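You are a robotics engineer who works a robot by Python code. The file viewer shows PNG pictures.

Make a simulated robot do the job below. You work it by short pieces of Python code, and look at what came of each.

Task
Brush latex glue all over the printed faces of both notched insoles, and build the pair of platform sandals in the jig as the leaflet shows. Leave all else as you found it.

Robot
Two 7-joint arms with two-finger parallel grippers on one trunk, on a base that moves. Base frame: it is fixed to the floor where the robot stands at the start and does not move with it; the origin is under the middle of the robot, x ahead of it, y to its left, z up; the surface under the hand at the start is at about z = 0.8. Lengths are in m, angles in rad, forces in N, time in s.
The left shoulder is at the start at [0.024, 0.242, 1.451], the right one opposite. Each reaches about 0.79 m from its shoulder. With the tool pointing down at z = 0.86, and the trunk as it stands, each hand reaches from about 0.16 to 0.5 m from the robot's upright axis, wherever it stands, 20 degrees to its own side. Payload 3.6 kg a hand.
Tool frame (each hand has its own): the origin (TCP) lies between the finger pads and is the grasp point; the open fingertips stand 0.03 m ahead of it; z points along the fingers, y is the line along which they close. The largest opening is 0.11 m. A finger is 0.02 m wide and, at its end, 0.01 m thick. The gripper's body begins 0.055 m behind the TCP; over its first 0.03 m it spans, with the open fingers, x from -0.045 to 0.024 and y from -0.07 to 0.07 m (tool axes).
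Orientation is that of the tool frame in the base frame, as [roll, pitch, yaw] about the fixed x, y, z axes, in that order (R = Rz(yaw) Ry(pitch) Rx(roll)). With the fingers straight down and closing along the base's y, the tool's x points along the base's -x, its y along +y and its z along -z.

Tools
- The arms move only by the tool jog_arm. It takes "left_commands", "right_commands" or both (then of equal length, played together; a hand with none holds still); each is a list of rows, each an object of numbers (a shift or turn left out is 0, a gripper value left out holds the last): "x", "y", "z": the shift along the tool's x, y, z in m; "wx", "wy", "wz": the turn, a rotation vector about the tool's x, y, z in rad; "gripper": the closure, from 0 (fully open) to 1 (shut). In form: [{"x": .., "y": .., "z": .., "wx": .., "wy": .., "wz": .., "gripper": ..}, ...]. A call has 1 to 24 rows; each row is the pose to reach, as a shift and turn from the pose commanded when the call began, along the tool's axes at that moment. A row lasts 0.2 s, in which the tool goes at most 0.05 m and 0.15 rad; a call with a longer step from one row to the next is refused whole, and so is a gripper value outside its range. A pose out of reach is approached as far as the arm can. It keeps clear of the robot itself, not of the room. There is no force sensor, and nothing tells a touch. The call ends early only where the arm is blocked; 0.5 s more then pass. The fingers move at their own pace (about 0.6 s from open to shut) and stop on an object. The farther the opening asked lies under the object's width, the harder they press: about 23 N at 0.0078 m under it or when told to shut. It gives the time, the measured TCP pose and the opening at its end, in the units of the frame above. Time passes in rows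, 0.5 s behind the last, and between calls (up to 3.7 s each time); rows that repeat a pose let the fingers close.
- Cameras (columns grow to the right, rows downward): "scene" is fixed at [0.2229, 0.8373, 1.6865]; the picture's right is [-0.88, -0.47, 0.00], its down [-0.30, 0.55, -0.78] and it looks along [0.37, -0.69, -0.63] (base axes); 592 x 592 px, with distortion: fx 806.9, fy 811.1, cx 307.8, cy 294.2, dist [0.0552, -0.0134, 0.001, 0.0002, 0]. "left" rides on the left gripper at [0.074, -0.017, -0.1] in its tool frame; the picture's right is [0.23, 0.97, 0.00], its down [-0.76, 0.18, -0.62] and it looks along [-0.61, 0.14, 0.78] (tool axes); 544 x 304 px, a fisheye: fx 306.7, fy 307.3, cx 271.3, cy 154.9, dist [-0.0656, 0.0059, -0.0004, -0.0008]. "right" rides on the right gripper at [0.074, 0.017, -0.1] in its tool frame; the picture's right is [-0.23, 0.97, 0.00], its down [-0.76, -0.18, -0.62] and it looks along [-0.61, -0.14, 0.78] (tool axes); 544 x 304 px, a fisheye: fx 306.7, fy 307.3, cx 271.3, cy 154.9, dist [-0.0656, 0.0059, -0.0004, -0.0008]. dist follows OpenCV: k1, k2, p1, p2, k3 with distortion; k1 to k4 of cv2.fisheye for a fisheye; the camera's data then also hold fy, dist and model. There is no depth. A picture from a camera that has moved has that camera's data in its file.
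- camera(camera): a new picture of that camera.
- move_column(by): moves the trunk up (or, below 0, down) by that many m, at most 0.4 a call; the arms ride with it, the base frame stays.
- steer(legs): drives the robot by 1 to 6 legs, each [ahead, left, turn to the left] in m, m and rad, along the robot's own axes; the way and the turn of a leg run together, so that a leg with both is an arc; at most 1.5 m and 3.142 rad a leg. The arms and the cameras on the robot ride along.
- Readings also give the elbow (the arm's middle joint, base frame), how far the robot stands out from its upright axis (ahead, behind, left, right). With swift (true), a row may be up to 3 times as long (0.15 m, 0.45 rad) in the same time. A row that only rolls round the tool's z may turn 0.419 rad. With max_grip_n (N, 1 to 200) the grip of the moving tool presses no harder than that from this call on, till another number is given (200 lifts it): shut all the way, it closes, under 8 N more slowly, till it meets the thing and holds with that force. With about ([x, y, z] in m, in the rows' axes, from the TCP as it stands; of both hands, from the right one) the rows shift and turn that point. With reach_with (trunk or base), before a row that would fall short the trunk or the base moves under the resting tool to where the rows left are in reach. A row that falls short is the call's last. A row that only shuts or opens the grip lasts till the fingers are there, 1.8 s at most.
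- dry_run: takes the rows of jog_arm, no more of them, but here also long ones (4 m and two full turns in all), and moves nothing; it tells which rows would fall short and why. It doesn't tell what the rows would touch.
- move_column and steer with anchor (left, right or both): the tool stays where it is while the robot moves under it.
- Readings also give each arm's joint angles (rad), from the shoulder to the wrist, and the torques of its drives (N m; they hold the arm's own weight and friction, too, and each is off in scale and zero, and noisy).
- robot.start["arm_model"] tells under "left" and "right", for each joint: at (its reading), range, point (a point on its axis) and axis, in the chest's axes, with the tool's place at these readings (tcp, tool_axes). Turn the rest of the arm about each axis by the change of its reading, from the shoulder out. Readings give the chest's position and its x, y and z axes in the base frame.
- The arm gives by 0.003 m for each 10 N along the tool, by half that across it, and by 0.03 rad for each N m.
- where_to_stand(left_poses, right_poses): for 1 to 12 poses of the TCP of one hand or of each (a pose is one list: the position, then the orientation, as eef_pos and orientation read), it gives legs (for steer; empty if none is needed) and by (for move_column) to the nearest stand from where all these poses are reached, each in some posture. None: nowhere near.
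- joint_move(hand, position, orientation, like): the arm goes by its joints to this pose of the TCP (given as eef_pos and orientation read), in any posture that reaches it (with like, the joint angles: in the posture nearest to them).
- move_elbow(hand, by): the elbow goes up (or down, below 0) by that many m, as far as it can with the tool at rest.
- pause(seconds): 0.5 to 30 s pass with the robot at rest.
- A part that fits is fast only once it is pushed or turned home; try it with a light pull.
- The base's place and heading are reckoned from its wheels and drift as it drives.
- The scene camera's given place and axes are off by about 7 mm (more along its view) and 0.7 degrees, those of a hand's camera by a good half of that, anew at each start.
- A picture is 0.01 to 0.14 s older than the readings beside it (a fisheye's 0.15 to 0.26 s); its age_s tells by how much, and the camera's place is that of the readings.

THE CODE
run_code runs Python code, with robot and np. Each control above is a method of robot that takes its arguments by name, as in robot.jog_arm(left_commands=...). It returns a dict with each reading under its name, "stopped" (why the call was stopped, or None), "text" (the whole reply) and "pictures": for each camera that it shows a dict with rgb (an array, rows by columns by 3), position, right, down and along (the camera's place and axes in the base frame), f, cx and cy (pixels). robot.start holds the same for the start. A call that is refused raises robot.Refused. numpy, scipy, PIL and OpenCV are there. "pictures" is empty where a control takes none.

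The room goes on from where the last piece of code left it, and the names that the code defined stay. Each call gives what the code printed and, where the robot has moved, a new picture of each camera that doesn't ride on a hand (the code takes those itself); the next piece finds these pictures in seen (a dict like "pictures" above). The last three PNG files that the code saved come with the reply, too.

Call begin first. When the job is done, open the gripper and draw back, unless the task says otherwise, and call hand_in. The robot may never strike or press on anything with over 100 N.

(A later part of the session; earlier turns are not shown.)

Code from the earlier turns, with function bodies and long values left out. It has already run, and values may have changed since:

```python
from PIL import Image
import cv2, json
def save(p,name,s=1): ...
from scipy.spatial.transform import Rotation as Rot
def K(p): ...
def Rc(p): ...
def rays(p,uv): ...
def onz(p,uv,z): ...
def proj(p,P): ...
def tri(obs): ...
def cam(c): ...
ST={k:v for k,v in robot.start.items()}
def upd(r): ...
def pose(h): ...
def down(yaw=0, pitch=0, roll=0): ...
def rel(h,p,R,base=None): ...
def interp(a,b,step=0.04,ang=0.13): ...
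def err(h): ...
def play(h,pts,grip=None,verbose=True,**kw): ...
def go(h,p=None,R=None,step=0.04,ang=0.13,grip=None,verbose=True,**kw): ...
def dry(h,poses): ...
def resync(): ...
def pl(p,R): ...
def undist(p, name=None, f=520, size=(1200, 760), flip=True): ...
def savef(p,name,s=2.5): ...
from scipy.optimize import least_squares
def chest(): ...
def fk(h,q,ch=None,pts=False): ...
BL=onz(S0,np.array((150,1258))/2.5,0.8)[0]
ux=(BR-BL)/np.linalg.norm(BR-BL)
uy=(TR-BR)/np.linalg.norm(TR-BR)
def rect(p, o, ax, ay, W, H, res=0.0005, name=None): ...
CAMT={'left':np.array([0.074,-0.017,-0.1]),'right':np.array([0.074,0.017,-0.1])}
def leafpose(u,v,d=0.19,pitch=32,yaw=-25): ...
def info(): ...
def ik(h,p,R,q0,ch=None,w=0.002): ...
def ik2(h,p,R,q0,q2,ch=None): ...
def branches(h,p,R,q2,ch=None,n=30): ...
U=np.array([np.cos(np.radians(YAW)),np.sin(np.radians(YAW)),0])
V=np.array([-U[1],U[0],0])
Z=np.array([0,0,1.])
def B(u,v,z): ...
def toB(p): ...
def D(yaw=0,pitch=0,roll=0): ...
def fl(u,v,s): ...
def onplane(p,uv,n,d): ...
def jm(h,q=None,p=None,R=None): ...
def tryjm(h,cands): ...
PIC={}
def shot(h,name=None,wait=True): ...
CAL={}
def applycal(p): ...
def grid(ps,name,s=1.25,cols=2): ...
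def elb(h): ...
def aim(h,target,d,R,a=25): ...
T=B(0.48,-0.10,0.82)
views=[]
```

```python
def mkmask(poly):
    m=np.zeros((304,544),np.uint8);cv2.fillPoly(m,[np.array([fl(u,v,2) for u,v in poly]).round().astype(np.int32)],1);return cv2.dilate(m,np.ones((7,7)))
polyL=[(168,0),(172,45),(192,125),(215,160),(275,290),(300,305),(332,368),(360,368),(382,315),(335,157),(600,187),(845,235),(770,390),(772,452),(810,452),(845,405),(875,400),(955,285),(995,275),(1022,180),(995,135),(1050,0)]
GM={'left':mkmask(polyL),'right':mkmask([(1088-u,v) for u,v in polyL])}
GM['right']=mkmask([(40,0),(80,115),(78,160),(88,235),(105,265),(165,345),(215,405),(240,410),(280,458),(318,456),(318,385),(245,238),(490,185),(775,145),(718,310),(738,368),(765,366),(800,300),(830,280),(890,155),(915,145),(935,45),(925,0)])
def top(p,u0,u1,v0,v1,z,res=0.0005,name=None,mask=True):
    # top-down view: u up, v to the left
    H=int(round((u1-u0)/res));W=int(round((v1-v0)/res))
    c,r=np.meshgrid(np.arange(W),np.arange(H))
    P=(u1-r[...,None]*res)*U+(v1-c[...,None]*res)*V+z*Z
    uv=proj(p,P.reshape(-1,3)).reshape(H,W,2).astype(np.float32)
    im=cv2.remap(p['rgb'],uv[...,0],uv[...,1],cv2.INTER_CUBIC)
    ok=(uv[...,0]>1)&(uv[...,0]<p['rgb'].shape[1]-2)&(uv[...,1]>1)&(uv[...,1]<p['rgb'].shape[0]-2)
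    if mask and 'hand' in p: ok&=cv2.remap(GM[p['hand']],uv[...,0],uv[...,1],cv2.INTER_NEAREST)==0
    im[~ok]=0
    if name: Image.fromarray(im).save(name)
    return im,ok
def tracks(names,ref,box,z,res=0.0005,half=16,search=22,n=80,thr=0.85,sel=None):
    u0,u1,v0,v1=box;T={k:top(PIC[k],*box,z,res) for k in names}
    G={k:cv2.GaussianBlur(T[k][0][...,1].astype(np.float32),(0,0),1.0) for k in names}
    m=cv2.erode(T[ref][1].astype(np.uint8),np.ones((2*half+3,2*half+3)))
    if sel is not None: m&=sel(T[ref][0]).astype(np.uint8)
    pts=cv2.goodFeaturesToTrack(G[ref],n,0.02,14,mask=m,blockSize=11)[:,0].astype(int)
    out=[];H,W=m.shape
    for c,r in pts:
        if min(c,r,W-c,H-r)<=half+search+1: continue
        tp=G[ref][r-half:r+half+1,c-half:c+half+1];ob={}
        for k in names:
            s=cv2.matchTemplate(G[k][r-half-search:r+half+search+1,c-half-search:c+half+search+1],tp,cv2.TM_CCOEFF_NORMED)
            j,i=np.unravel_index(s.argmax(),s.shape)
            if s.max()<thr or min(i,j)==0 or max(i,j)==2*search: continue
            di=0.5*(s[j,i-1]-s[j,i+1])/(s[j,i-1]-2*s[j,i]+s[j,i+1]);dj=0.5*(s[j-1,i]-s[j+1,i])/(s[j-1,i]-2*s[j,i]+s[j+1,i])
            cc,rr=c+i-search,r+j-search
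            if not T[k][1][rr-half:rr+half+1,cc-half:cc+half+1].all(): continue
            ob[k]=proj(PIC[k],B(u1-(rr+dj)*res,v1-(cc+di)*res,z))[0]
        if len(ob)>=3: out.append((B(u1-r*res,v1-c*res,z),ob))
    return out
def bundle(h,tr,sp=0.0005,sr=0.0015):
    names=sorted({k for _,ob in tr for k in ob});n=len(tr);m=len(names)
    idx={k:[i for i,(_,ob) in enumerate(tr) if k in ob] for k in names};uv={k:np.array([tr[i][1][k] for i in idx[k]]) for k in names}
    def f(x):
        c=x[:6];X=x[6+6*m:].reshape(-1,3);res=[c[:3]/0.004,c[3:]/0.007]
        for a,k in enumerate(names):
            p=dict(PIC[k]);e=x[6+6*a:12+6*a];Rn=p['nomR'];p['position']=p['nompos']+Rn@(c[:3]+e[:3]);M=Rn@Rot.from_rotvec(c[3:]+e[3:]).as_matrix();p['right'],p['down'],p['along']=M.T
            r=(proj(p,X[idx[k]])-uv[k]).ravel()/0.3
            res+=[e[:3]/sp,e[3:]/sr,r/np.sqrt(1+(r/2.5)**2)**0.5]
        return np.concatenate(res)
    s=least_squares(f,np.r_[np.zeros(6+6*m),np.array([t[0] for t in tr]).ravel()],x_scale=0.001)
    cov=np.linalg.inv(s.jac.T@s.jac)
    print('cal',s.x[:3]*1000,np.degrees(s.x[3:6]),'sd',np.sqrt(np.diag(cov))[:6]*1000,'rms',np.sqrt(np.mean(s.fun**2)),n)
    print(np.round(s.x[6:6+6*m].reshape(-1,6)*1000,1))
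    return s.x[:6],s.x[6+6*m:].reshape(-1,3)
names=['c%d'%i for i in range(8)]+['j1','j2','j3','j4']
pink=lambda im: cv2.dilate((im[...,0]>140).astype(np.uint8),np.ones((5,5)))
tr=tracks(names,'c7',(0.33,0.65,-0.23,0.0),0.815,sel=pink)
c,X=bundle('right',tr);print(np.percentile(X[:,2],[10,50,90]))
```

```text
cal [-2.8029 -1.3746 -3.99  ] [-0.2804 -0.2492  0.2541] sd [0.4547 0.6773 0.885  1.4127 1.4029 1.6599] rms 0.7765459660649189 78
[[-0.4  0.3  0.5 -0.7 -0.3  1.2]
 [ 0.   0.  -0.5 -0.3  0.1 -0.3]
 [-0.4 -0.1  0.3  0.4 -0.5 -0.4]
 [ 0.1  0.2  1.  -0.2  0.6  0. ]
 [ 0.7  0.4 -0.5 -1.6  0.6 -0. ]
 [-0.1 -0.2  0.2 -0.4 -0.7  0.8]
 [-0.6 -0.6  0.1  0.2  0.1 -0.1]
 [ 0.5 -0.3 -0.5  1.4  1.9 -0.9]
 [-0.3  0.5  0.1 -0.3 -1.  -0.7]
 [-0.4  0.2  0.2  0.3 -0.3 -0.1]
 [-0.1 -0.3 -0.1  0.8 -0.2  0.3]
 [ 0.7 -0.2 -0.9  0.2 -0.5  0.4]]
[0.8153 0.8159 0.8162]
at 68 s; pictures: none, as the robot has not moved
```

```python
CAL['right']=c.copy()
for p in PIC.values():
    if p['hand']=='right': applycal(p)
views=[('t1',B(0.50,-0.32,1.0),D(0,-10)),('t2',B(0.66,-0.33,0.98),D(0,0)),('t3',B(0.68,-0.14,0.98),D(0,0)),('p1',B(0.64,0.04,0.98),D(10,10)),('p2',B(0.70,-0.02,0.95),D(70,10))]
for n,p,R in views:
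    q,e=ik('right',p,R,np.array(ST['right_joint angles']))
    print(n,dry('right',[(p,R)])[:200],q,toB(fk('right',q,pts=True)[2][3]))
```

```text
t1 every row is in reach [ 1.5667  1.0278 -1.3627  1.8315  2.443  -2.2424  1.5985] [ 0.3077 -0.5001  1.1615]
t2 every row is in reach [ 1.5761  0.669  -1.3425  1.1225  2.0821 -2.0202  1.0901] [ 0.3854 -0.4203  1.1528]
t3 every row is in reach [ 1.6406  0.2404 -1.4491  0.9341  2.091  -1.9635  1.3122] [ 0.4361 -0.2961  1.1629]
p1 every row is in reach [ 1.6616 -0.0663 -1.5285  0.9965  1.9107 -1.7656  1.4228] [ 0.4375 -0.2002  1.1671]
p2 every row is in reach [ 1.6128 -0.0999 -1.483   0.5199  2.0361 -1.659  -0.1325] [ 0.4348 -0.1899  1.1535]
at 68 s; pictures: scene
```

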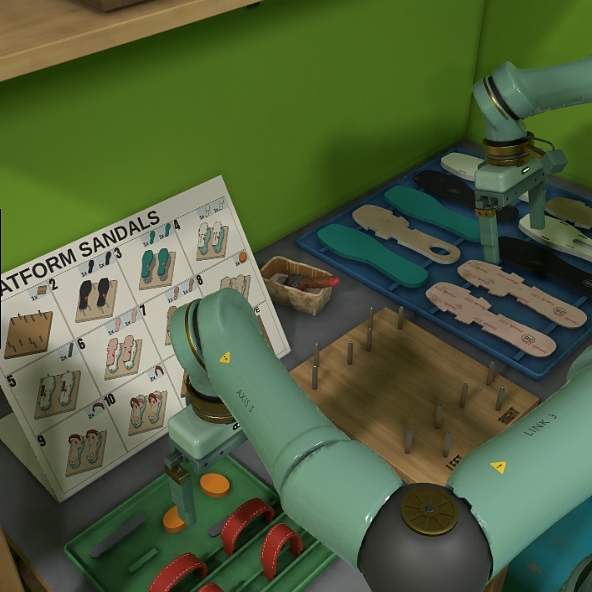

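```python
views=[('t3',B(0.68,-0.14,0.98),D(0,0)),('t2',B(0.66,-0.31,0.98),D(0,0)),('t1',B(0.58,-0.27,0.98),D(0,-25)),('t4',B(0.62,-0.1,0.98),D(0,0)),('p1',B(0.62,0.04,0.98),D(15,10)),('p2',B(0.68,-0.04,0.95),D(65,10))]
for n,p,R in views:
    if not go('right',p,R): break
    shot('right',n);print(ST['right_joint angles'],elb('right'),ST['stands out'])
grid([PIC[n] for n,_,_ in views],'a.png',1.5)
```

```text
right at [ 0.6134 -0.3269  0.9771] err [ 0.  -1.7 -2.9] [-0.16  0.4   0.28] w 0.1097 t 69.8
[1.553, 0.225, -1.246, 0.941, 1.984, -2.105, 1.367] [ 0.4357 -0.2903  1.1388] [0.675, 0.327, 0.614, 0.361]
right at [ 0.5461 -0.4837  0.9806] err [-0.4 -0.9  0.6] [-0.09  0.03  0.34] w 0.1097 t 71.7
[1.496, 0.625, -1.18, 1.15, 2.037, -2.145, 1.189] [ 0.3902 -0.4086  1.1314] [0.662, 0.327, 0.614, 0.476]
right at [ 0.4804 -0.423   0.9808] err [-0.5 -1.1  0.8] [-0.07  0.06  0.26] w 0.1097 t 73.3
[1.639, 0.59, -1.52, 1.164, 2.716, -2.482, 1.562] [ 0.403  -0.3979  1.1585] [0.656, 0.327, 0.614, 0.457]
right at [ 0.567  -0.2693  0.9795] err [-0.   0.7 -0.5] [ 0.09 -0.21  0.17] w 0.1097 t 76.0
[1.534, 0.304, -1.307, 1.307, 2.075, -2.129, 1.679] [ 0.4301 -0.3155  1.1333] [0.617, 0.327, 0.614, 0.381]
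right at [ 0.6056 -0.1369  0.9799] err [-0.7 -1.3 -0.1] [-0.09  0.15 -0.07] w 0.1097 t 77.8
[1.525, -0.024, -1.304, 1.154, 1.799, -1.977, 1.489] [ 0.4345 -0.2139  1.1243] [0.597, 0.327, 0.614, 0.299]
right at [ 0.6394 -0.2295  0.9509] err [-2.  -0.3  0.9] [0.23 0.14 0.02] w 0.1097 t 80.1
[1.438, 0.061, -1.112, 0.911, 1.754, -1.902, 0.213] [ 0.4316 -0.2442  1.1115] [0.688, 0.327, 0.614, 0.313]
at 81 s; pictures: scene, a.png
```

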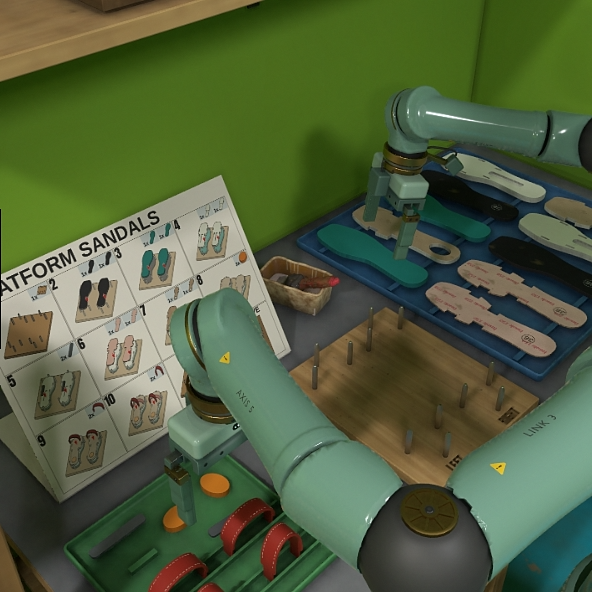

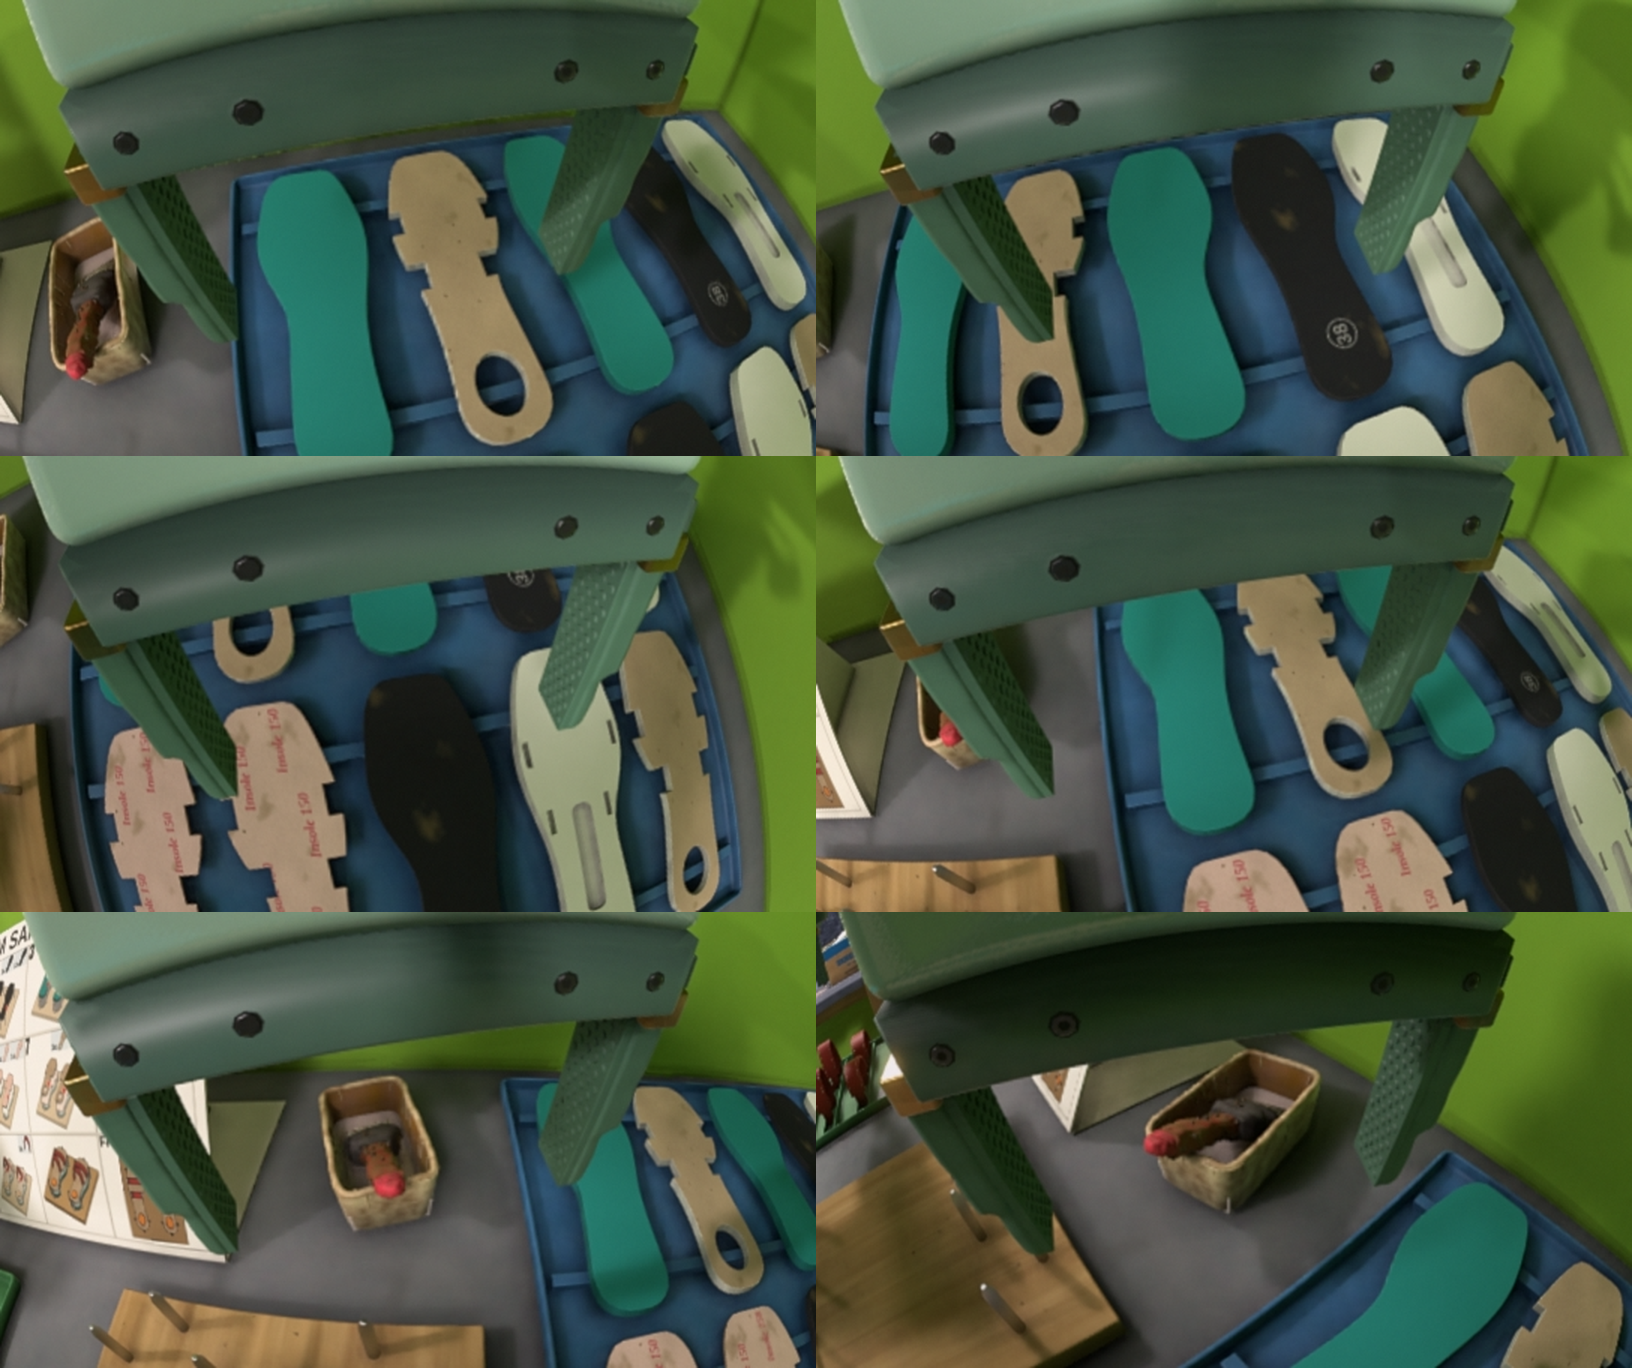

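```python
def gridlines(im,u1,v1,res,step=0.05):
    im=im.copy();H,W=im.shape[:2]
    for u in np.arange(np.floor(u1/step)*step,u1-H*res,-step):
        r=int(round((u1-u)/res));im[min(r,H-1),::4]=(255,255,0);cv2.putText(im,'%.2f'%u,(2,r-2),0,0.45,(255,255,0),1)
    for v in np.arange(np.floor(v1/step)*step,v1-W*res,-step):
        c=int(round((v1-v)/res));im[::4,min(c,W-1)]=(255,255,0);cv2.putText(im,'%.2f'%v,(c+2,12),0,0.45,(255,255,0),1)
    return im
def mosaic(ps,box,z,res=0.0005,name=None,step=0.05):
    u0,u1,v0,v1=box;best=None
    for p in ps:
        if isinstance(p,str): p=PIC[p]
        im,ok=top(p,*box,z,res);H,W=ok.shape
        c,r=np.meshgrid(np.arange(W),np.arange(H));o=toB(p['position'])
        d=np.sqrt((u1-r*res-o[0])**2+(v1-c*res-o[1])**2+(z-o[2])**2)
        sc=np.where(ok,(o[2]-z)/d**3,0)
        if best is None: best=sc;out=im
        else: m=sc>best;out[m]=im[m];best=np.maximum(best,sc)
    if name: Image.fromarray(gridlines(out,u1,v1,res,step) if step else out).save(name)
    return out
_=mosaic(['c0','c7','t1','t2','t3','t4'],(0.32,0.94,-0.62,0.02),0.82,name='a.png')
def crop(p,P,r=50,s=6):
    c=proj(p,P)[0];x0,y0=int(c[0]-r),int(c[1]-r)
    im=Image.fromarray(p['rgb']).crop((x0,y0,x0+2*r,y0+2*r))
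    im=np.array(im.resize((2*r*s,2*r*s),Image.BICUBIC))
    if 'hand' in p: im=im[::-1,::-1]
    return im
Image.fromarray(np.hstack([crop(PIC[k],B(0.75,0.08,0.85),65,4) for k in('p1','p2','t3')])).save('b.png')
```

```text
at 81 s; pictures: a.png, b.png
```

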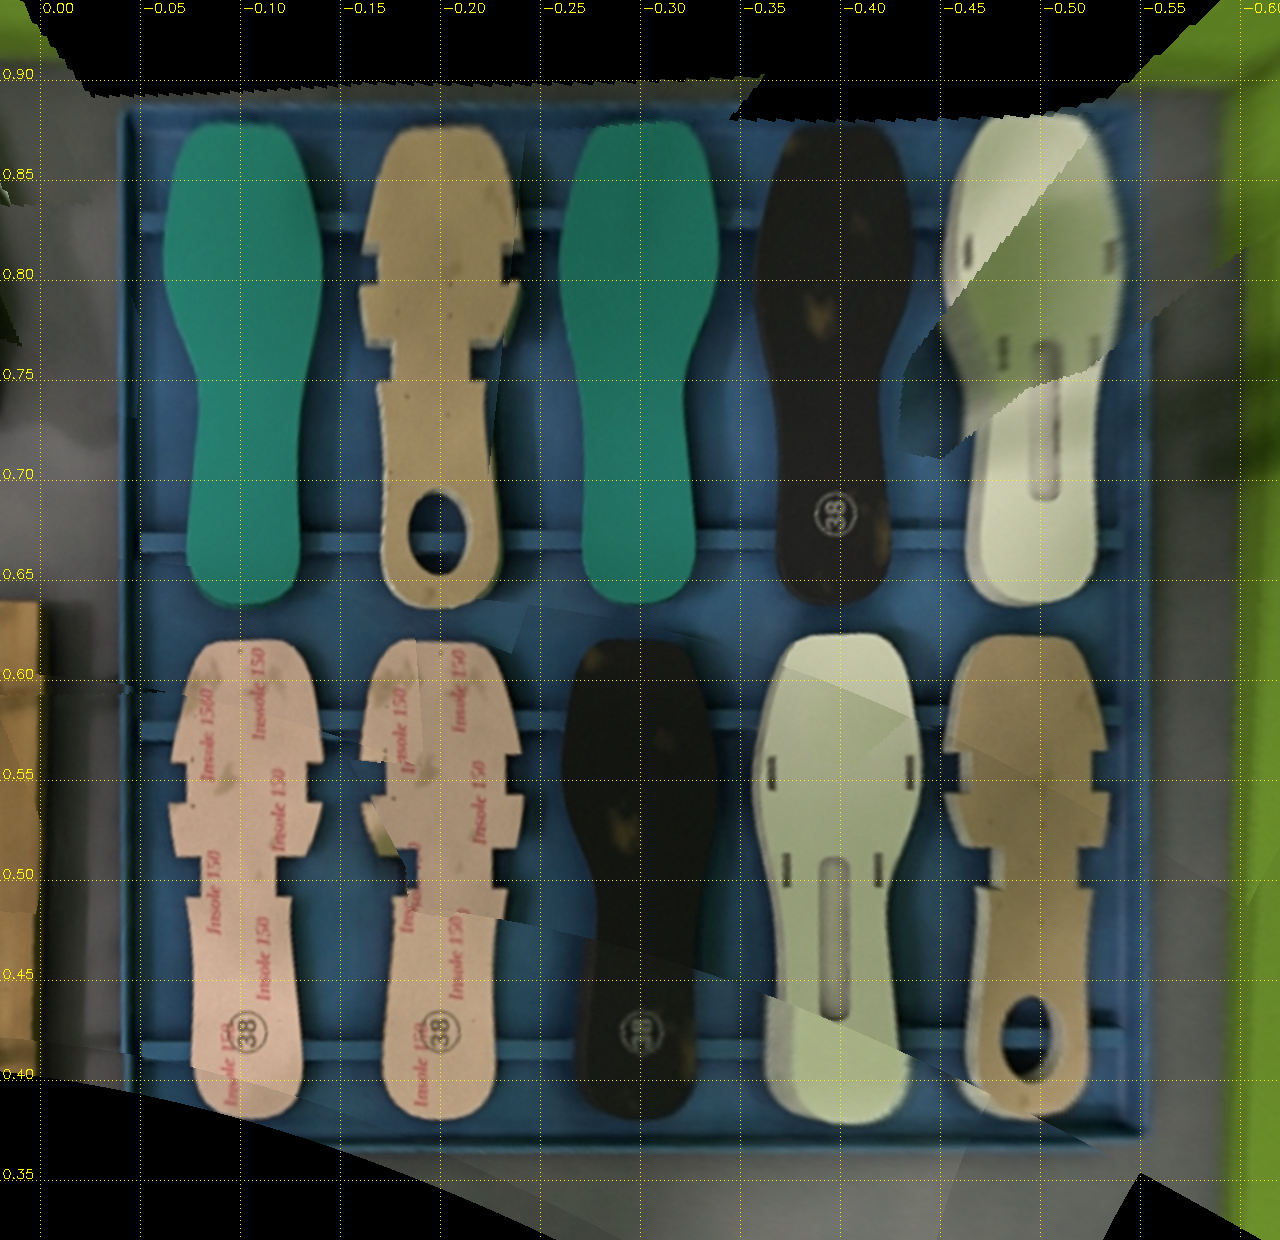

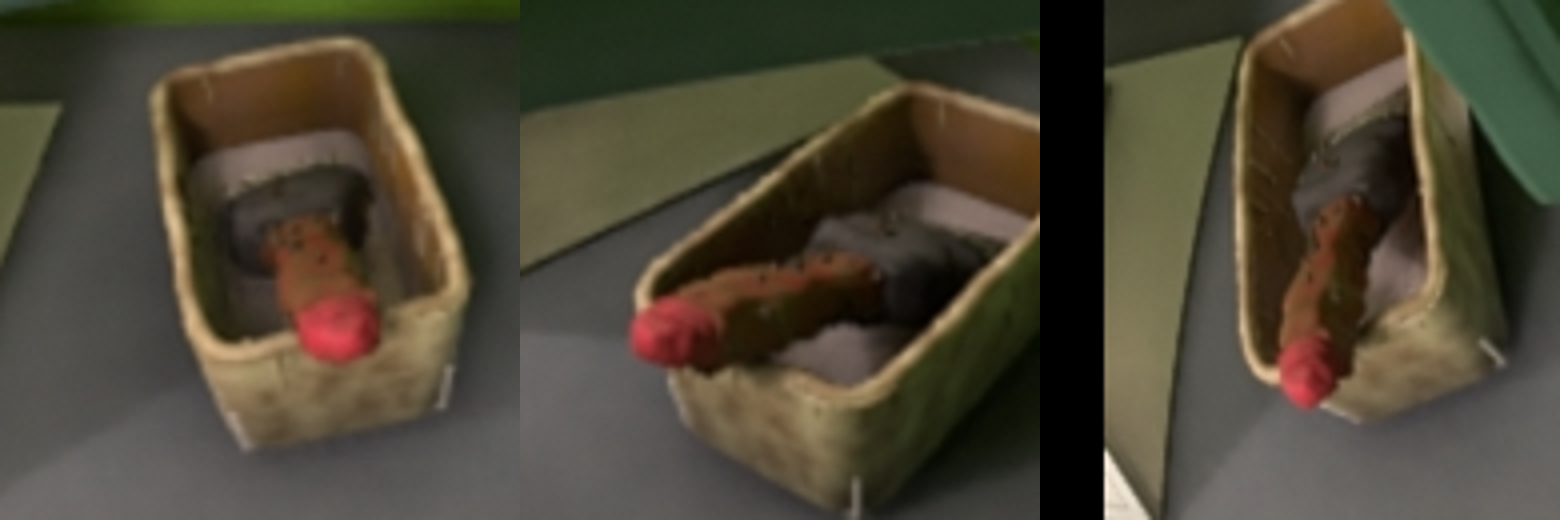

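```python
def cropuv(p,P,x,y,r=50,s=6):
    c=proj(p,P)[0];x0,y0=int(c[0]-r),int(c[1]-r)
    if 'hand' in p: x,y=2*r*s-1-x,2*r*s-1-y
    return (x0+(x+0.5)/s-0.5,y0+(y+0.5)/s-0.5)
P0=B(0.75,0.08,0.85)
def t3(a,b,c=None):
    ob=[(PIC['p1'],cropuv(PIC['p1'],P0,*a,65,4)),(PIC['p2'],cropuv(PIC['p2'],P0,b[0]-520,b[1],65,4))]
    if c: ob.append((PIC['t3'],cropuv(PIC['t3'],P0,c[0]-1040,c[1],65,4)))
    X,e=tri(ob);print(toB(X),e)
t3((338,328),(672,333),(1307,372))
t3((296,235),(815,262),(1335,225))
t3((243,445),(688,420),(1352,418))
t3((445,405),(856,515),(1503,364))
t3((165,85),(908,88),(1245,58))
t3((218,352),(640,292),(1262,372))
t3((462,290),(853,398),(1425,305))
views=[('p3',B(0.765,-0.02,0.94),D(88,5)),('p4',B(0.72,0.06,0.96),D(10,-3))]
for n,p,R in views: print(dry('right',[(p,R)]))
```

```text
[0.7069 0.0545 0.8687] [array([-0.1, -0.2]), array([-0. ,  0.3]), array([-0.1, -0. ])]
[0.7576 0.0693 0.8495] [array([-0.4,  0. ]), array([-2.3, -1. ]), array([ 2.1, -1. ])]
[0.7214 0.0858 0.8067] [array([0.3, 0.6]), array([0.3, 0.1]), array([-0.6, -0.4])]
[0.7346 0.0313 0.8075] [array([0.2, 0.4]), array([ 0.3, -0.3]), array([-0.2,  0. ])]
[0.8222 0.1158 0.8525] [array([0.2, 0.4]), array([ 1.7, -0.3]), array([-1.,  1.])]
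[0.7149 0.085  0.8535] [array([0.3, 1.3]), array([-0.1, -1.4]), array([ 0.4, -0.3])]
[0.7301 0.0267 0.8556] [array([-0.1, -0.7]), array([2.1, 0.5]), array([-1. ,  1.8])]
right hand would fall short: row 1 (row 1: the arm is stretched; short by 0.057 m and 0.262 rad; the last pose is in reach with the trunk moved by -0.25 m; with reach_with the robot looks for a place from which the rows are in reach)
right hand would fall short: row 1 (row 1: the arm is stretched; short by 0.067 m and 0.593 rad; no clear posture reaches the last pose from here; it does with the base 0.1 m ahead and 0.0 to the left and the trunk moved by -0.15; with reach_with the robot looks for a place from which the rows are in reach)
at 81 s; pictures: scene
```

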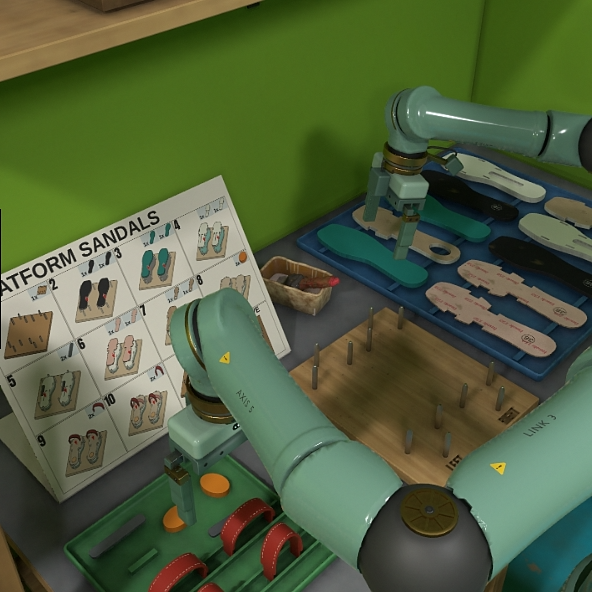

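```python
go('right',B(0.66,-0.31,1.0),D(0,10))
T=B(0.50,-0.10,0.816)
views=[]
for i,(d,y,pt,ro) in enumerate([(0.30,-60,10,0),(0.27,-90,5,0),(0.30,-120,10,0),(0.27,-80,-10,0),(0.27,-35,0,-20),(0.30,-10,0,-25),(0.24,-70,15,0)]):
    R=D(y,pt,ro);p=aim('left',T,d,R);t=dry('left',[(B(0.48,0.1,1.0),D(-60,0)),(p,R)]);print(i,toB(p),toB(p-0.19*R.apply(Z)),t[:150])
    if t.startswith('every'): views.append(('d%d'%i,p,R))
```

```text
right at [ 0.5456 -0.4826  1.0001] err [-0.9  0.2  0.1] [-0.02 -0.2   0.06] w 0.1097 t 82.8
0 [ 0.4386 -0.0429  0.9737] [ 0.4221 -0.0143  1.1609] every row is in reach
1 [ 0.4796 -0.0487  0.9544] [ 0.4796 -0.0322  1.1437] every row is in reach
2 [ 0.5188 -0.0183  0.9737] [0.5353 0.0103 1.1609] every row is in reach
3 [ 0.4775 -0.0901  0.963 ] [ 0.4832 -0.1226  1.1501] every row is in reach
4 [ 0.485  -0.0535  0.9567] [ 0.5222 -0.0002  1.1353] every row is in reach
5 [ 0.4578 -0.0425  0.9798] [0.4717 0.0365 1.152 ] every row is in reach
6 [ 0.4658 -0.0535  0.9206] [ 0.4489 -0.0073  1.1042] every row is in reach
at 83 s; pictures: scene
```

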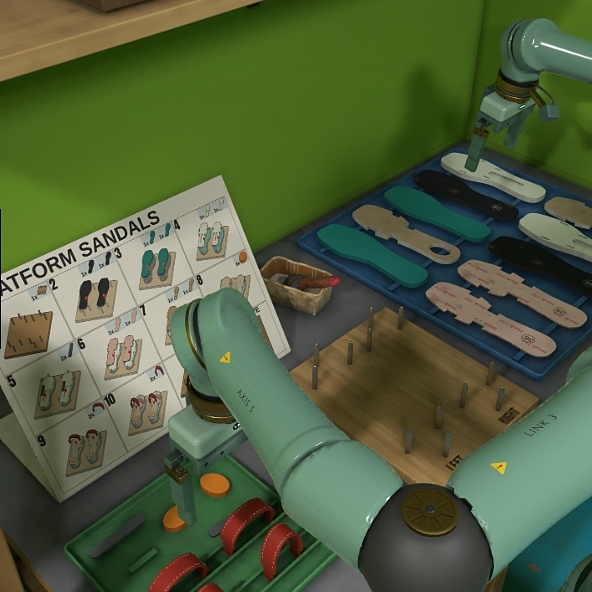

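```python
pre=[('g1',B(0.47,0.50,0.99),D(0,-15)),('g2',B(0.55,0.50,0.97),D(0,-5)),('lf1',*leafpose(0.11,0.06,0.215,22)),('lf2',*leafpose(0.31,0.06,0.215,22)),('jl1',B(0.52,0.13,0.96),D(0,-5)),('jl2',B(0.42,0.13,0.96),D(0,-10))]
for n,p,R in pre:
    t=dry('left',[(p,R)])
    if not t.startswith('every'): print(n,t);continue
    if not go('left',p,R): break
    shot('left',n)
for n,p,R in views:
    if not go('left',p,R): break
    shot('left',n);print(ST['left_joint angles'],elb('left'))
grid([PIC[n] for n,_,_ in pre if n in PIC],'a.png',1.5)
```

```text
tcp [0.7623 0.3049 0.9241] cam [0.659  0.3343 0.9891] tip clear [np.float64(0.069), np.float64(0.056)] [np.float64(0.896), np.float64(0.896)]
tcp [0.7018 0.1143 0.9241] cam [0.5985 0.1437 0.9891] tip clear [np.float64(0.069), np.float64(0.056)] [np.float64(0.896), np.float64(0.896)]
left at [0.5927 0.3471 0.9893] err [ 1.3 -0.9 -0.7] [-0.22 -0.22 -0.2 ] w 0.1098 t 83.9
left at [0.6683 0.3246 0.9681] err [ 0.1 -0.9 -1.9] [-0.05  0.36  0.06] w 0.1098 t 85.4
left at [0.7641 0.3046 0.9225] err [ 1.8 -0.3 -1.6] [ 0.08  0.09 -0.23] w 0.1098 t 87.2
left at [0.703  0.1142 0.9252] err [ 1.2 -0.1  1.1] [ 0.08 -0.04 -0.27] w 0.1098 t 89.2
left at [ 0.5344 -0.0205  0.9599] err [-1.2  0.7 -0.1] [ 0.   -0.32 -0.24] w 0.1098 t 91.4
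left at [0.4391 0.0064 0.9627] err [-0.5 -0.5  2.7] [-0.06 -0.07 -0.11] w 0.1098 t 93.0
left at [ 0.409  -0.1645  0.9749] err [ 0.  -0.3  1.2] [-0.1   0.07 -0.07] w 0.1098 t 95.8
[1.216, 0.134, -1.164, 1.967, 2.012, -2.419, 1.491] [0.4157 0.2506 1.0448]
left at [ 0.4451 -0.1806  0.9553] err [-1.5  0.8  0.9] [ 0.32  0.24 -0.27] w 0.1098 t 97.6
[1.216, 0.073, -1.138, 1.709, 2.03, -2.433, 0.803] [0.4176 0.2298 1.0445]
left at [ 0.4911 -0.1638  0.9743] err [-1.7 -0.7  0.6] [ 0.01  0.12 -0.23] w 0.1098 t 99.6
[1.239, 0.138, -1.018, 1.604, 2.129, -2.429, 0.115] [0.4223 0.2524 1.0535]
left at [ 0.4319 -0.2195  0.9638] err [-1.1  1.   0.8] [-0.09 -0.01 -0.05] w 0.1098 t 101.7
[1.532, -0.136, -1.464, 1.379, 2.238, -2.323, 0.972] [0.4372 0.1656 1.1304]
left at [ 0.4495 -0.1875  0.9564] err [-1.  -0.1 -0.3] [-0.25  0.13 -0.01] w 0.1098 t 104.0
[1.354, 0.201, -1.269, 1.625, 2.082, -1.897, 1.37] [0.4315 0.269  1.0781]
left at [ 0.4265 -0.1698  0.9796] err [-0.9 -0.5 -0.2] [ 0.04 -0.02 -0.26] w 0.1098 t 105.6
[1.342, 0.34, -1.253, 1.918, 1.922, -1.721, 1.855] [0.4219 0.3126 1.0803]
left at [ 0.4317 -0.1833  0.921 ] err [-0.3 -1.2  0.4] [ 0.03  0.31 -0.45] w 0.1098 t 108.3
[1.253, 0.218, -1.337, 1.859, 1.686, -1.89, 0.925] [0.4166 0.273  1.0497]
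at 109 s; pictures: scene, a.png
```

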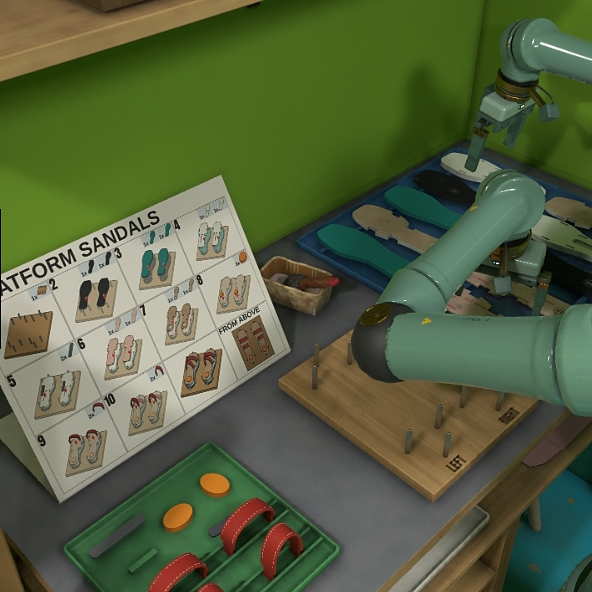

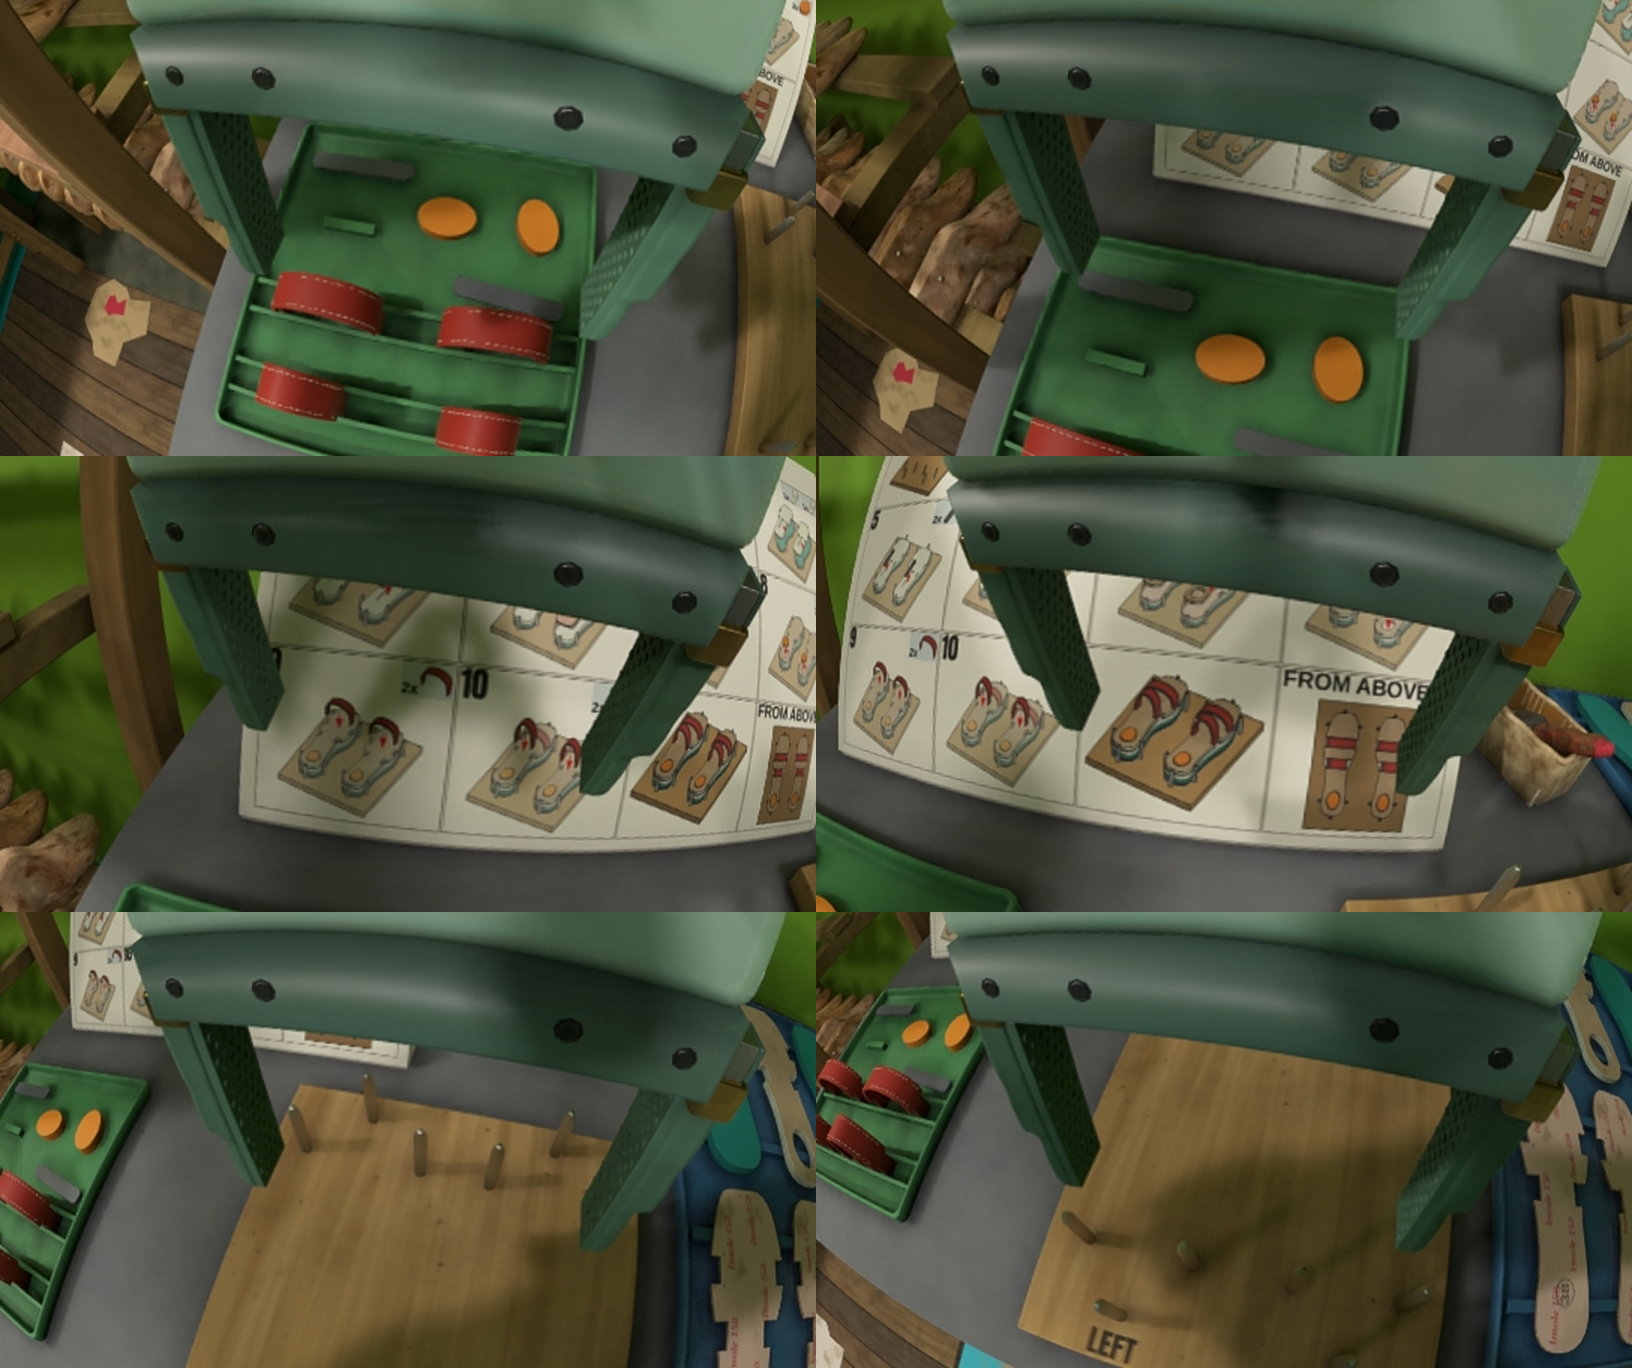

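```python
names=['d%d'%i for i in range(7)]+['jl1','jl2']
tr=tracks(names,'d0',(0.33,0.65,-0.27,0.0),0.816,sel=pink,search=30)
c,X=bundle('left',tr);print(np.percentile(X[:,2],[10,50,90]))
CAL['left']=c.copy()
for p in PIC.values():
    if p['hand']=='left': applycal(p)
tr2=tracks(['c7','c0','c4','c5','d0','d1','d2','d3','d5'],'c7',(0.33,0.65,-0.27,0.0),0.816,sel=pink)
for k in['c0','c4','c5','d0','d1','d2','d3','d5']:
    dd=[toB(onz(PIC[k],ob[k],0.816)[0]-P) for P,ob in tr2 if k in ob];print(k,len(dd),np.median(dd,0)*1000)
a=rect(PIC['lf2'],BL+0.2*ux+0.105*uy,ux,-uy,0.22,0.105,0.00016,'a.png')
_=mosaic(['g1','g2'],(0.33,0.68,0.36,0.70),0.81,0.0004,name='b.png')
_=mosaic(['j1','j2','j4','jl1','jl2'],(0.31,0.68,-0.02,0.28),0.82,0.0004,name='c.png')
```

```text
cal [ 4.7718  0.0335 -7.2513] [-0.1016  0.1468  0.1567] sd [0.9262 1.3326 1.227  3.8406 3.1791 2.9271] rms 0.49249781043366964 8
[[-0.5  0.5  0.3 -1.7 -1.6  0.4]
 [ 0.2  0.4 -0.4 -0.8  0.4  0. ]
 [-0.1 -0.6 -0.1  1.4 -0.1 -0.3]
 [-0.1 -0.2 -0.   0.6 -0.3 -0.1]
 [ 0.4  0.3 -0.1 -1.   1.1 -0.7]
 [ 0.4 -0.6  0.   1.9  1.4  0.3]
 [-0.2  0.1  0.3 -0.7 -0.3  0.6]
 [-0.1 -0.  -0.1  0.1 -0.4 -0.1]]
[0.8145 0.8149 0.8152]
c0 59 [-1.0959  1.8954  0.    ]
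c4 64 [-1.9974  0.8453  0.    ]
c5 65 [-0.432   1.6146  0.    ]
d0 62 [-0.9533  4.3413  0.    ]
d1 61 [-0.531   3.1148  0.    ]
d2 60 [0.3953 1.5927 0.    ]
d3 62 [0.2895 1.6019 0.    ]
d5 59 [1.0892 1.3201 0.    ]
at 109 s; pictures: a.png, b.png, c.png
```

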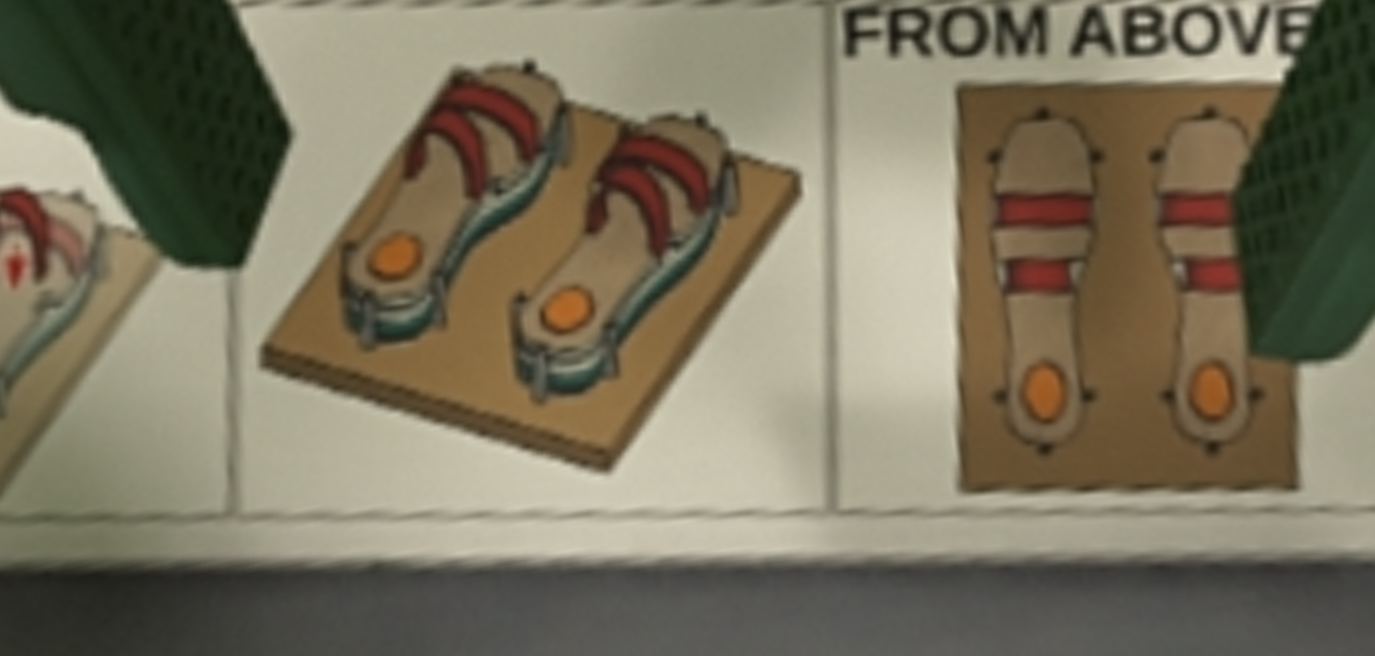

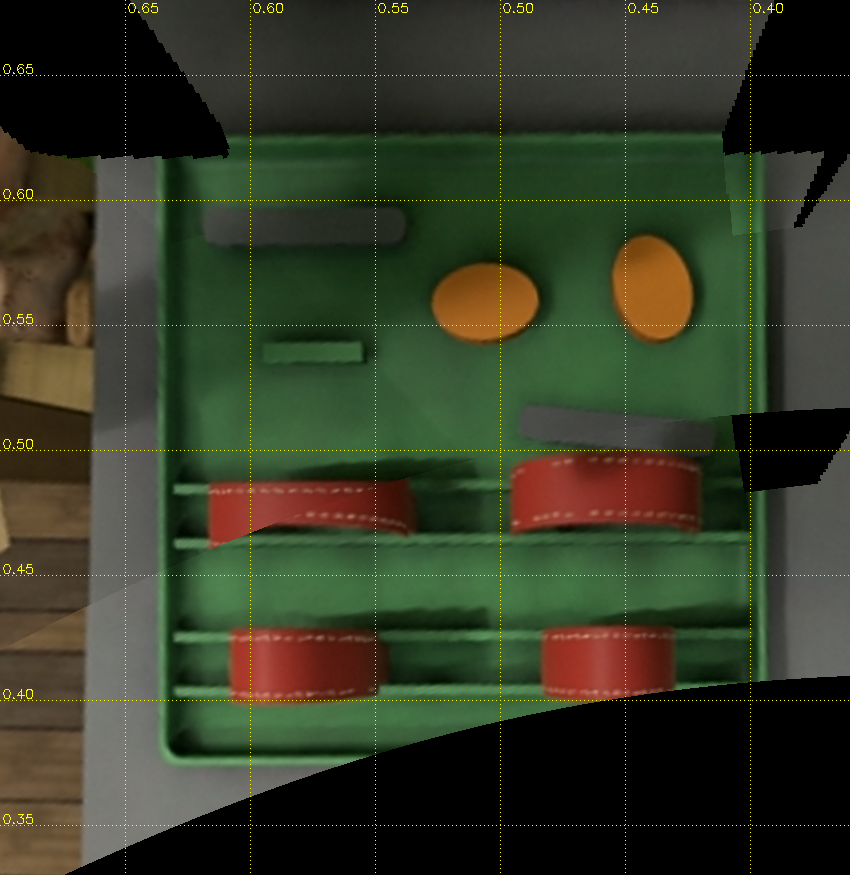

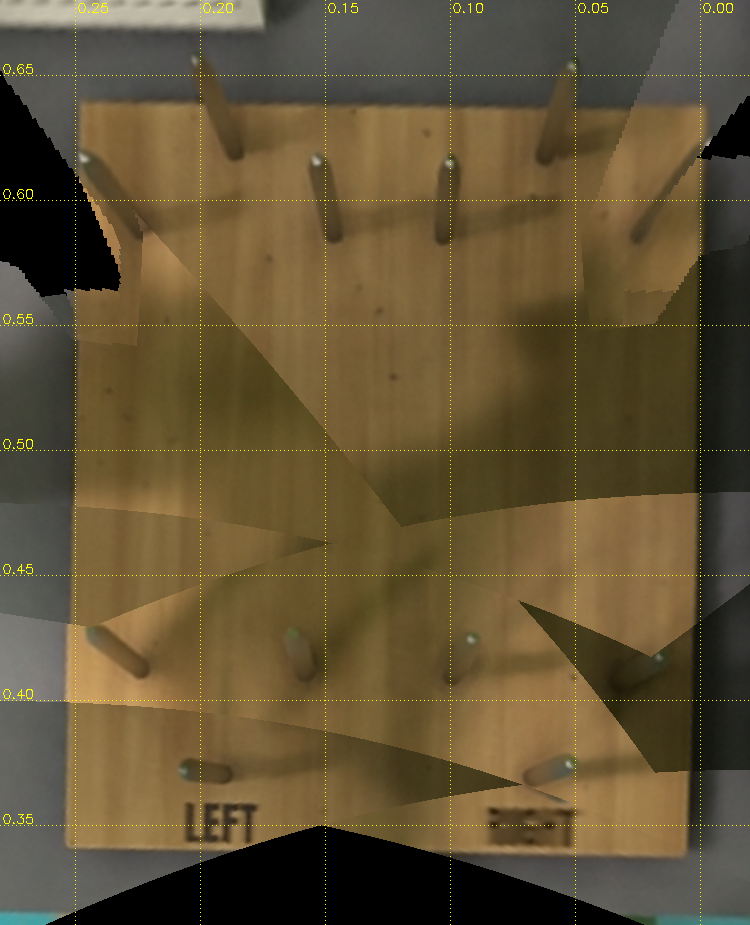

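```python
from scipy.sparse import lil_matrix
def bundle2(tr,sp=0.0005,sr=0.0012,fixcal=False,verbose=True):
    names=sorted({k for _,ob in tr for k in ob});n=len(tr);m=len(names)
    idx={k:[i for i,(_,ob) in enumerate(tr) if k in ob] for k in names};uv={k:np.array([tr[i][1][k] for i in idx[k]]) for k in names}
    c0=np.r_[CAL['left'],CAL['right']]
    def f(x):
        X=x[12+6*m:].reshape(-1,3)
        res=[(x[:12]-c0)/1e-5] if fixcal else [x[:12]/np.array([.005]*3+[.007]*3+[.005]*3+[.007]*3)]
        for a,k in enumerate(names):
            p=dict(PIC[k]);c=x[:6] if p['hand']=='left' else x[6:12];e=x[12+6*a:18+6*a];Rn=p['nomR'];p['position']=p['nompos']+Rn@(c[:3]+e[:3]);M=Rn@Rot.from_rotvec(c[3:]+e[3:]).as_matrix();p['right'],p['down'],p['along']=M.T
            r=(proj(p,X[idx[k]])-uv[k]).ravel()/0.3
            res+=[e[:3]/sp,e[3:]/sr,r/(1+(r/2.5)**2)**0.25]
        return np.concatenate(res)
    s=least_squares(f,np.r_[c0,np.zeros(6*m),np.array([t[0] for t in tr]).ravel()],x_scale=0.001)
    E=s.x[12:12+6*m].reshape(-1,6)
    if verbose:
        for o in(0,6): print('cal',s.x[o:o+3]*1000,np.degrees(s.x[o+3:o+6]))
        print('rms',np.sqrt(np.mean(s.fun**2)),n,'view err sd',E.std(0)*1000)
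    return s.x[:12],s.x[12+6*m:].reshape(-1,3),dict(zip(names,E))
names=['d%d'%i for i in range(7)]+['jl1','jl2']+['c%d'%i for i in range(8)]+['j1','j2','j3','j4','t1']
tr=tracks(names,'c7',(0.33,0.65,-0.27,0.0),0.816,sel=pink,n=90)
c,X,E=bundle2(tr);print(np.percentile(X[:,2],[10,50,90]))
CAL['left']=c[:6].copy();CAL['right']=c[6:].copy()
def fixview(p,e):
    c=CAL[p['hand']]+e;Rn=p['nomR'];p['position']=p['nompos']+Rn@c[:3];M=Rn@Rot.from_rotvec(c[3:6]).as_matrix();p['right'],p['down'],p['along']=M.T
for k,p in PIC.items(): fixview(p,E.get(k,np.zeros(6)))
for k in E: print(k,np.round(E[k]*1000,1))
```

```text
cal [ 4.9288 -0.9603 -8.0379] [-0.3727  0.0182  0.2623]
cal [-3.4133 -1.2484 -3.9814] [-0.2158 -0.0962  0.1609]
rms 0.8262531062257323 84 view err sd [0.4071 0.469  0.502  0.7332 0.7393 0.7993]
[0.8148 0.8154 0.8156]
c0 [-0.4  0.5  0.7 -0.9 -0.   0.5]
c1 [-0.1  0.  -0.5 -0.7 -0.  -0. ]
c2 [-0.5 -0.1  0.4  0.1 -0.5 -0.4]
c3 [ 0.2  0.3  1.1 -0.4  0.6 -0.2]
c4 [ 0.7  0.5 -0.2 -1.2  0.2  0.5]
c5 [-0.1 -0.   0.5 -0.5 -0.5  0.2]
c6 [-0.4 -0.6  0.3  0.2  0.5 -0.2]
c7 [ 0.5 -0.3 -0.4  0.7  1.7 -1.5]
d0 [-0.6  0.4  0.5 -1.5 -1.   0.1]
d1 [ 0.2  0.6  0.1 -0.5  0.9 -1. ]
d2 [-0.1 -0.5 -0.8  0.1 -0.5  0.3]
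d3 [-0.3 -0.4  0.1  0.4 -0.4  1.3]
d4 [ 0.4  0.3 -0.4  0.1  0.5 -1.4]
d5 [ 0.5 -1.4  0.1  1.8  1.4 -0.3]
d6 [-0.2  0.3  0.3 -0.6 -0.8  2. ]
j1 [-0.5  0.5 -0.2 -0.1 -1.4 -0.8]
j2 [-0.5  0.1  0.1  0.5 -0.6  0.4]
j3 [ 0.  -0.4 -0.1  0.5  0.   0.5]
j4 [ 0.8 -0.3 -1.1  0.7 -0.5  0.4]
jl1 [ 0.1  0.2 -0.2  0.3 -0.5 -0.4]
jl2 [ 0.1  0.5  0.2 -0.3  0.3 -0.4]
t1 [ 0.1 -0.3 -0.6  0.9  0.4  0.8]
at 109 s; pictures: none, as the robot has not moved
```

```python
go('left',B(0.47,-0.03,0.98),D(-60,10));go('left',B(0.55,0.26,0.96),D(-45,15))
r=upd(robot.move_column(by=-0.06,anchor='both'));resync();info()
T0=B(0.7069,0.0545,0.8687);by=16
bd=np.cos(np.radians(by))*U+np.sin(np.radians(by))*V
for pt in(20,25,30):
    R=D(by,pt);G=T0+bd*0.038+Z*(-0.0186);p=G-R.apply(Z)*0.021
    print(pt,toB(p),toB(p+R.apply(CAMT['right'])),dry('right',[(B(0.62,0,0.98),R),(p-R.apply(Z)*0.06,R),(p,R)])[:300])
```

```text
left at [ 0.4425 -0.1617  0.9808] err [-0.2 -1.   0.8] [ 0.11  0.18 -0.08] w 0.1098 t 109.8
left at [0.6003 0.0933 0.9616] err [-0.6 -1.9  1.6] [-0.13 -0.03 -0.16] w 0.1098 t 111.9
{'left_joint angles': [1.374, 1.066, -0.99, 2.051, 2.087, -1.941, 0.771], 'left_elbow': [0.4516, 0.3837, 1.0657], 'right_joint angles': [1.641, 0.773, -1.129, 1.459, 2.086, -2.182, 1.358], 'right_elbow': [0.2469, -0.5386, 1.1006], 'trunk travel left (down, up)': [-0.239, 0.524], 'robot x, y, heading': [0.0592, -0.0174, -0.302], 'stands out': [0.641, 0.327, 0.578, 0.516], 'chest position': [0.1284, -0.0397, 1.1251], 'chest axes': [[0.9339, -0.2906, -0.2083], [0.2972, 0.9548, 0.0], [0.1989, -0.0619, 0.9781]]}
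20 [0.7365 0.063  0.8698] [0.6321 0.0507 0.9385] every row is in reach
25 [0.7349 0.0625 0.8691] [0.6251 0.0487 0.9285] every row is in reach
30 [0.7333 0.0621 0.8683] [0.619  0.047  0.9179] every row is in reach
at 113 s; pictures: scene
```

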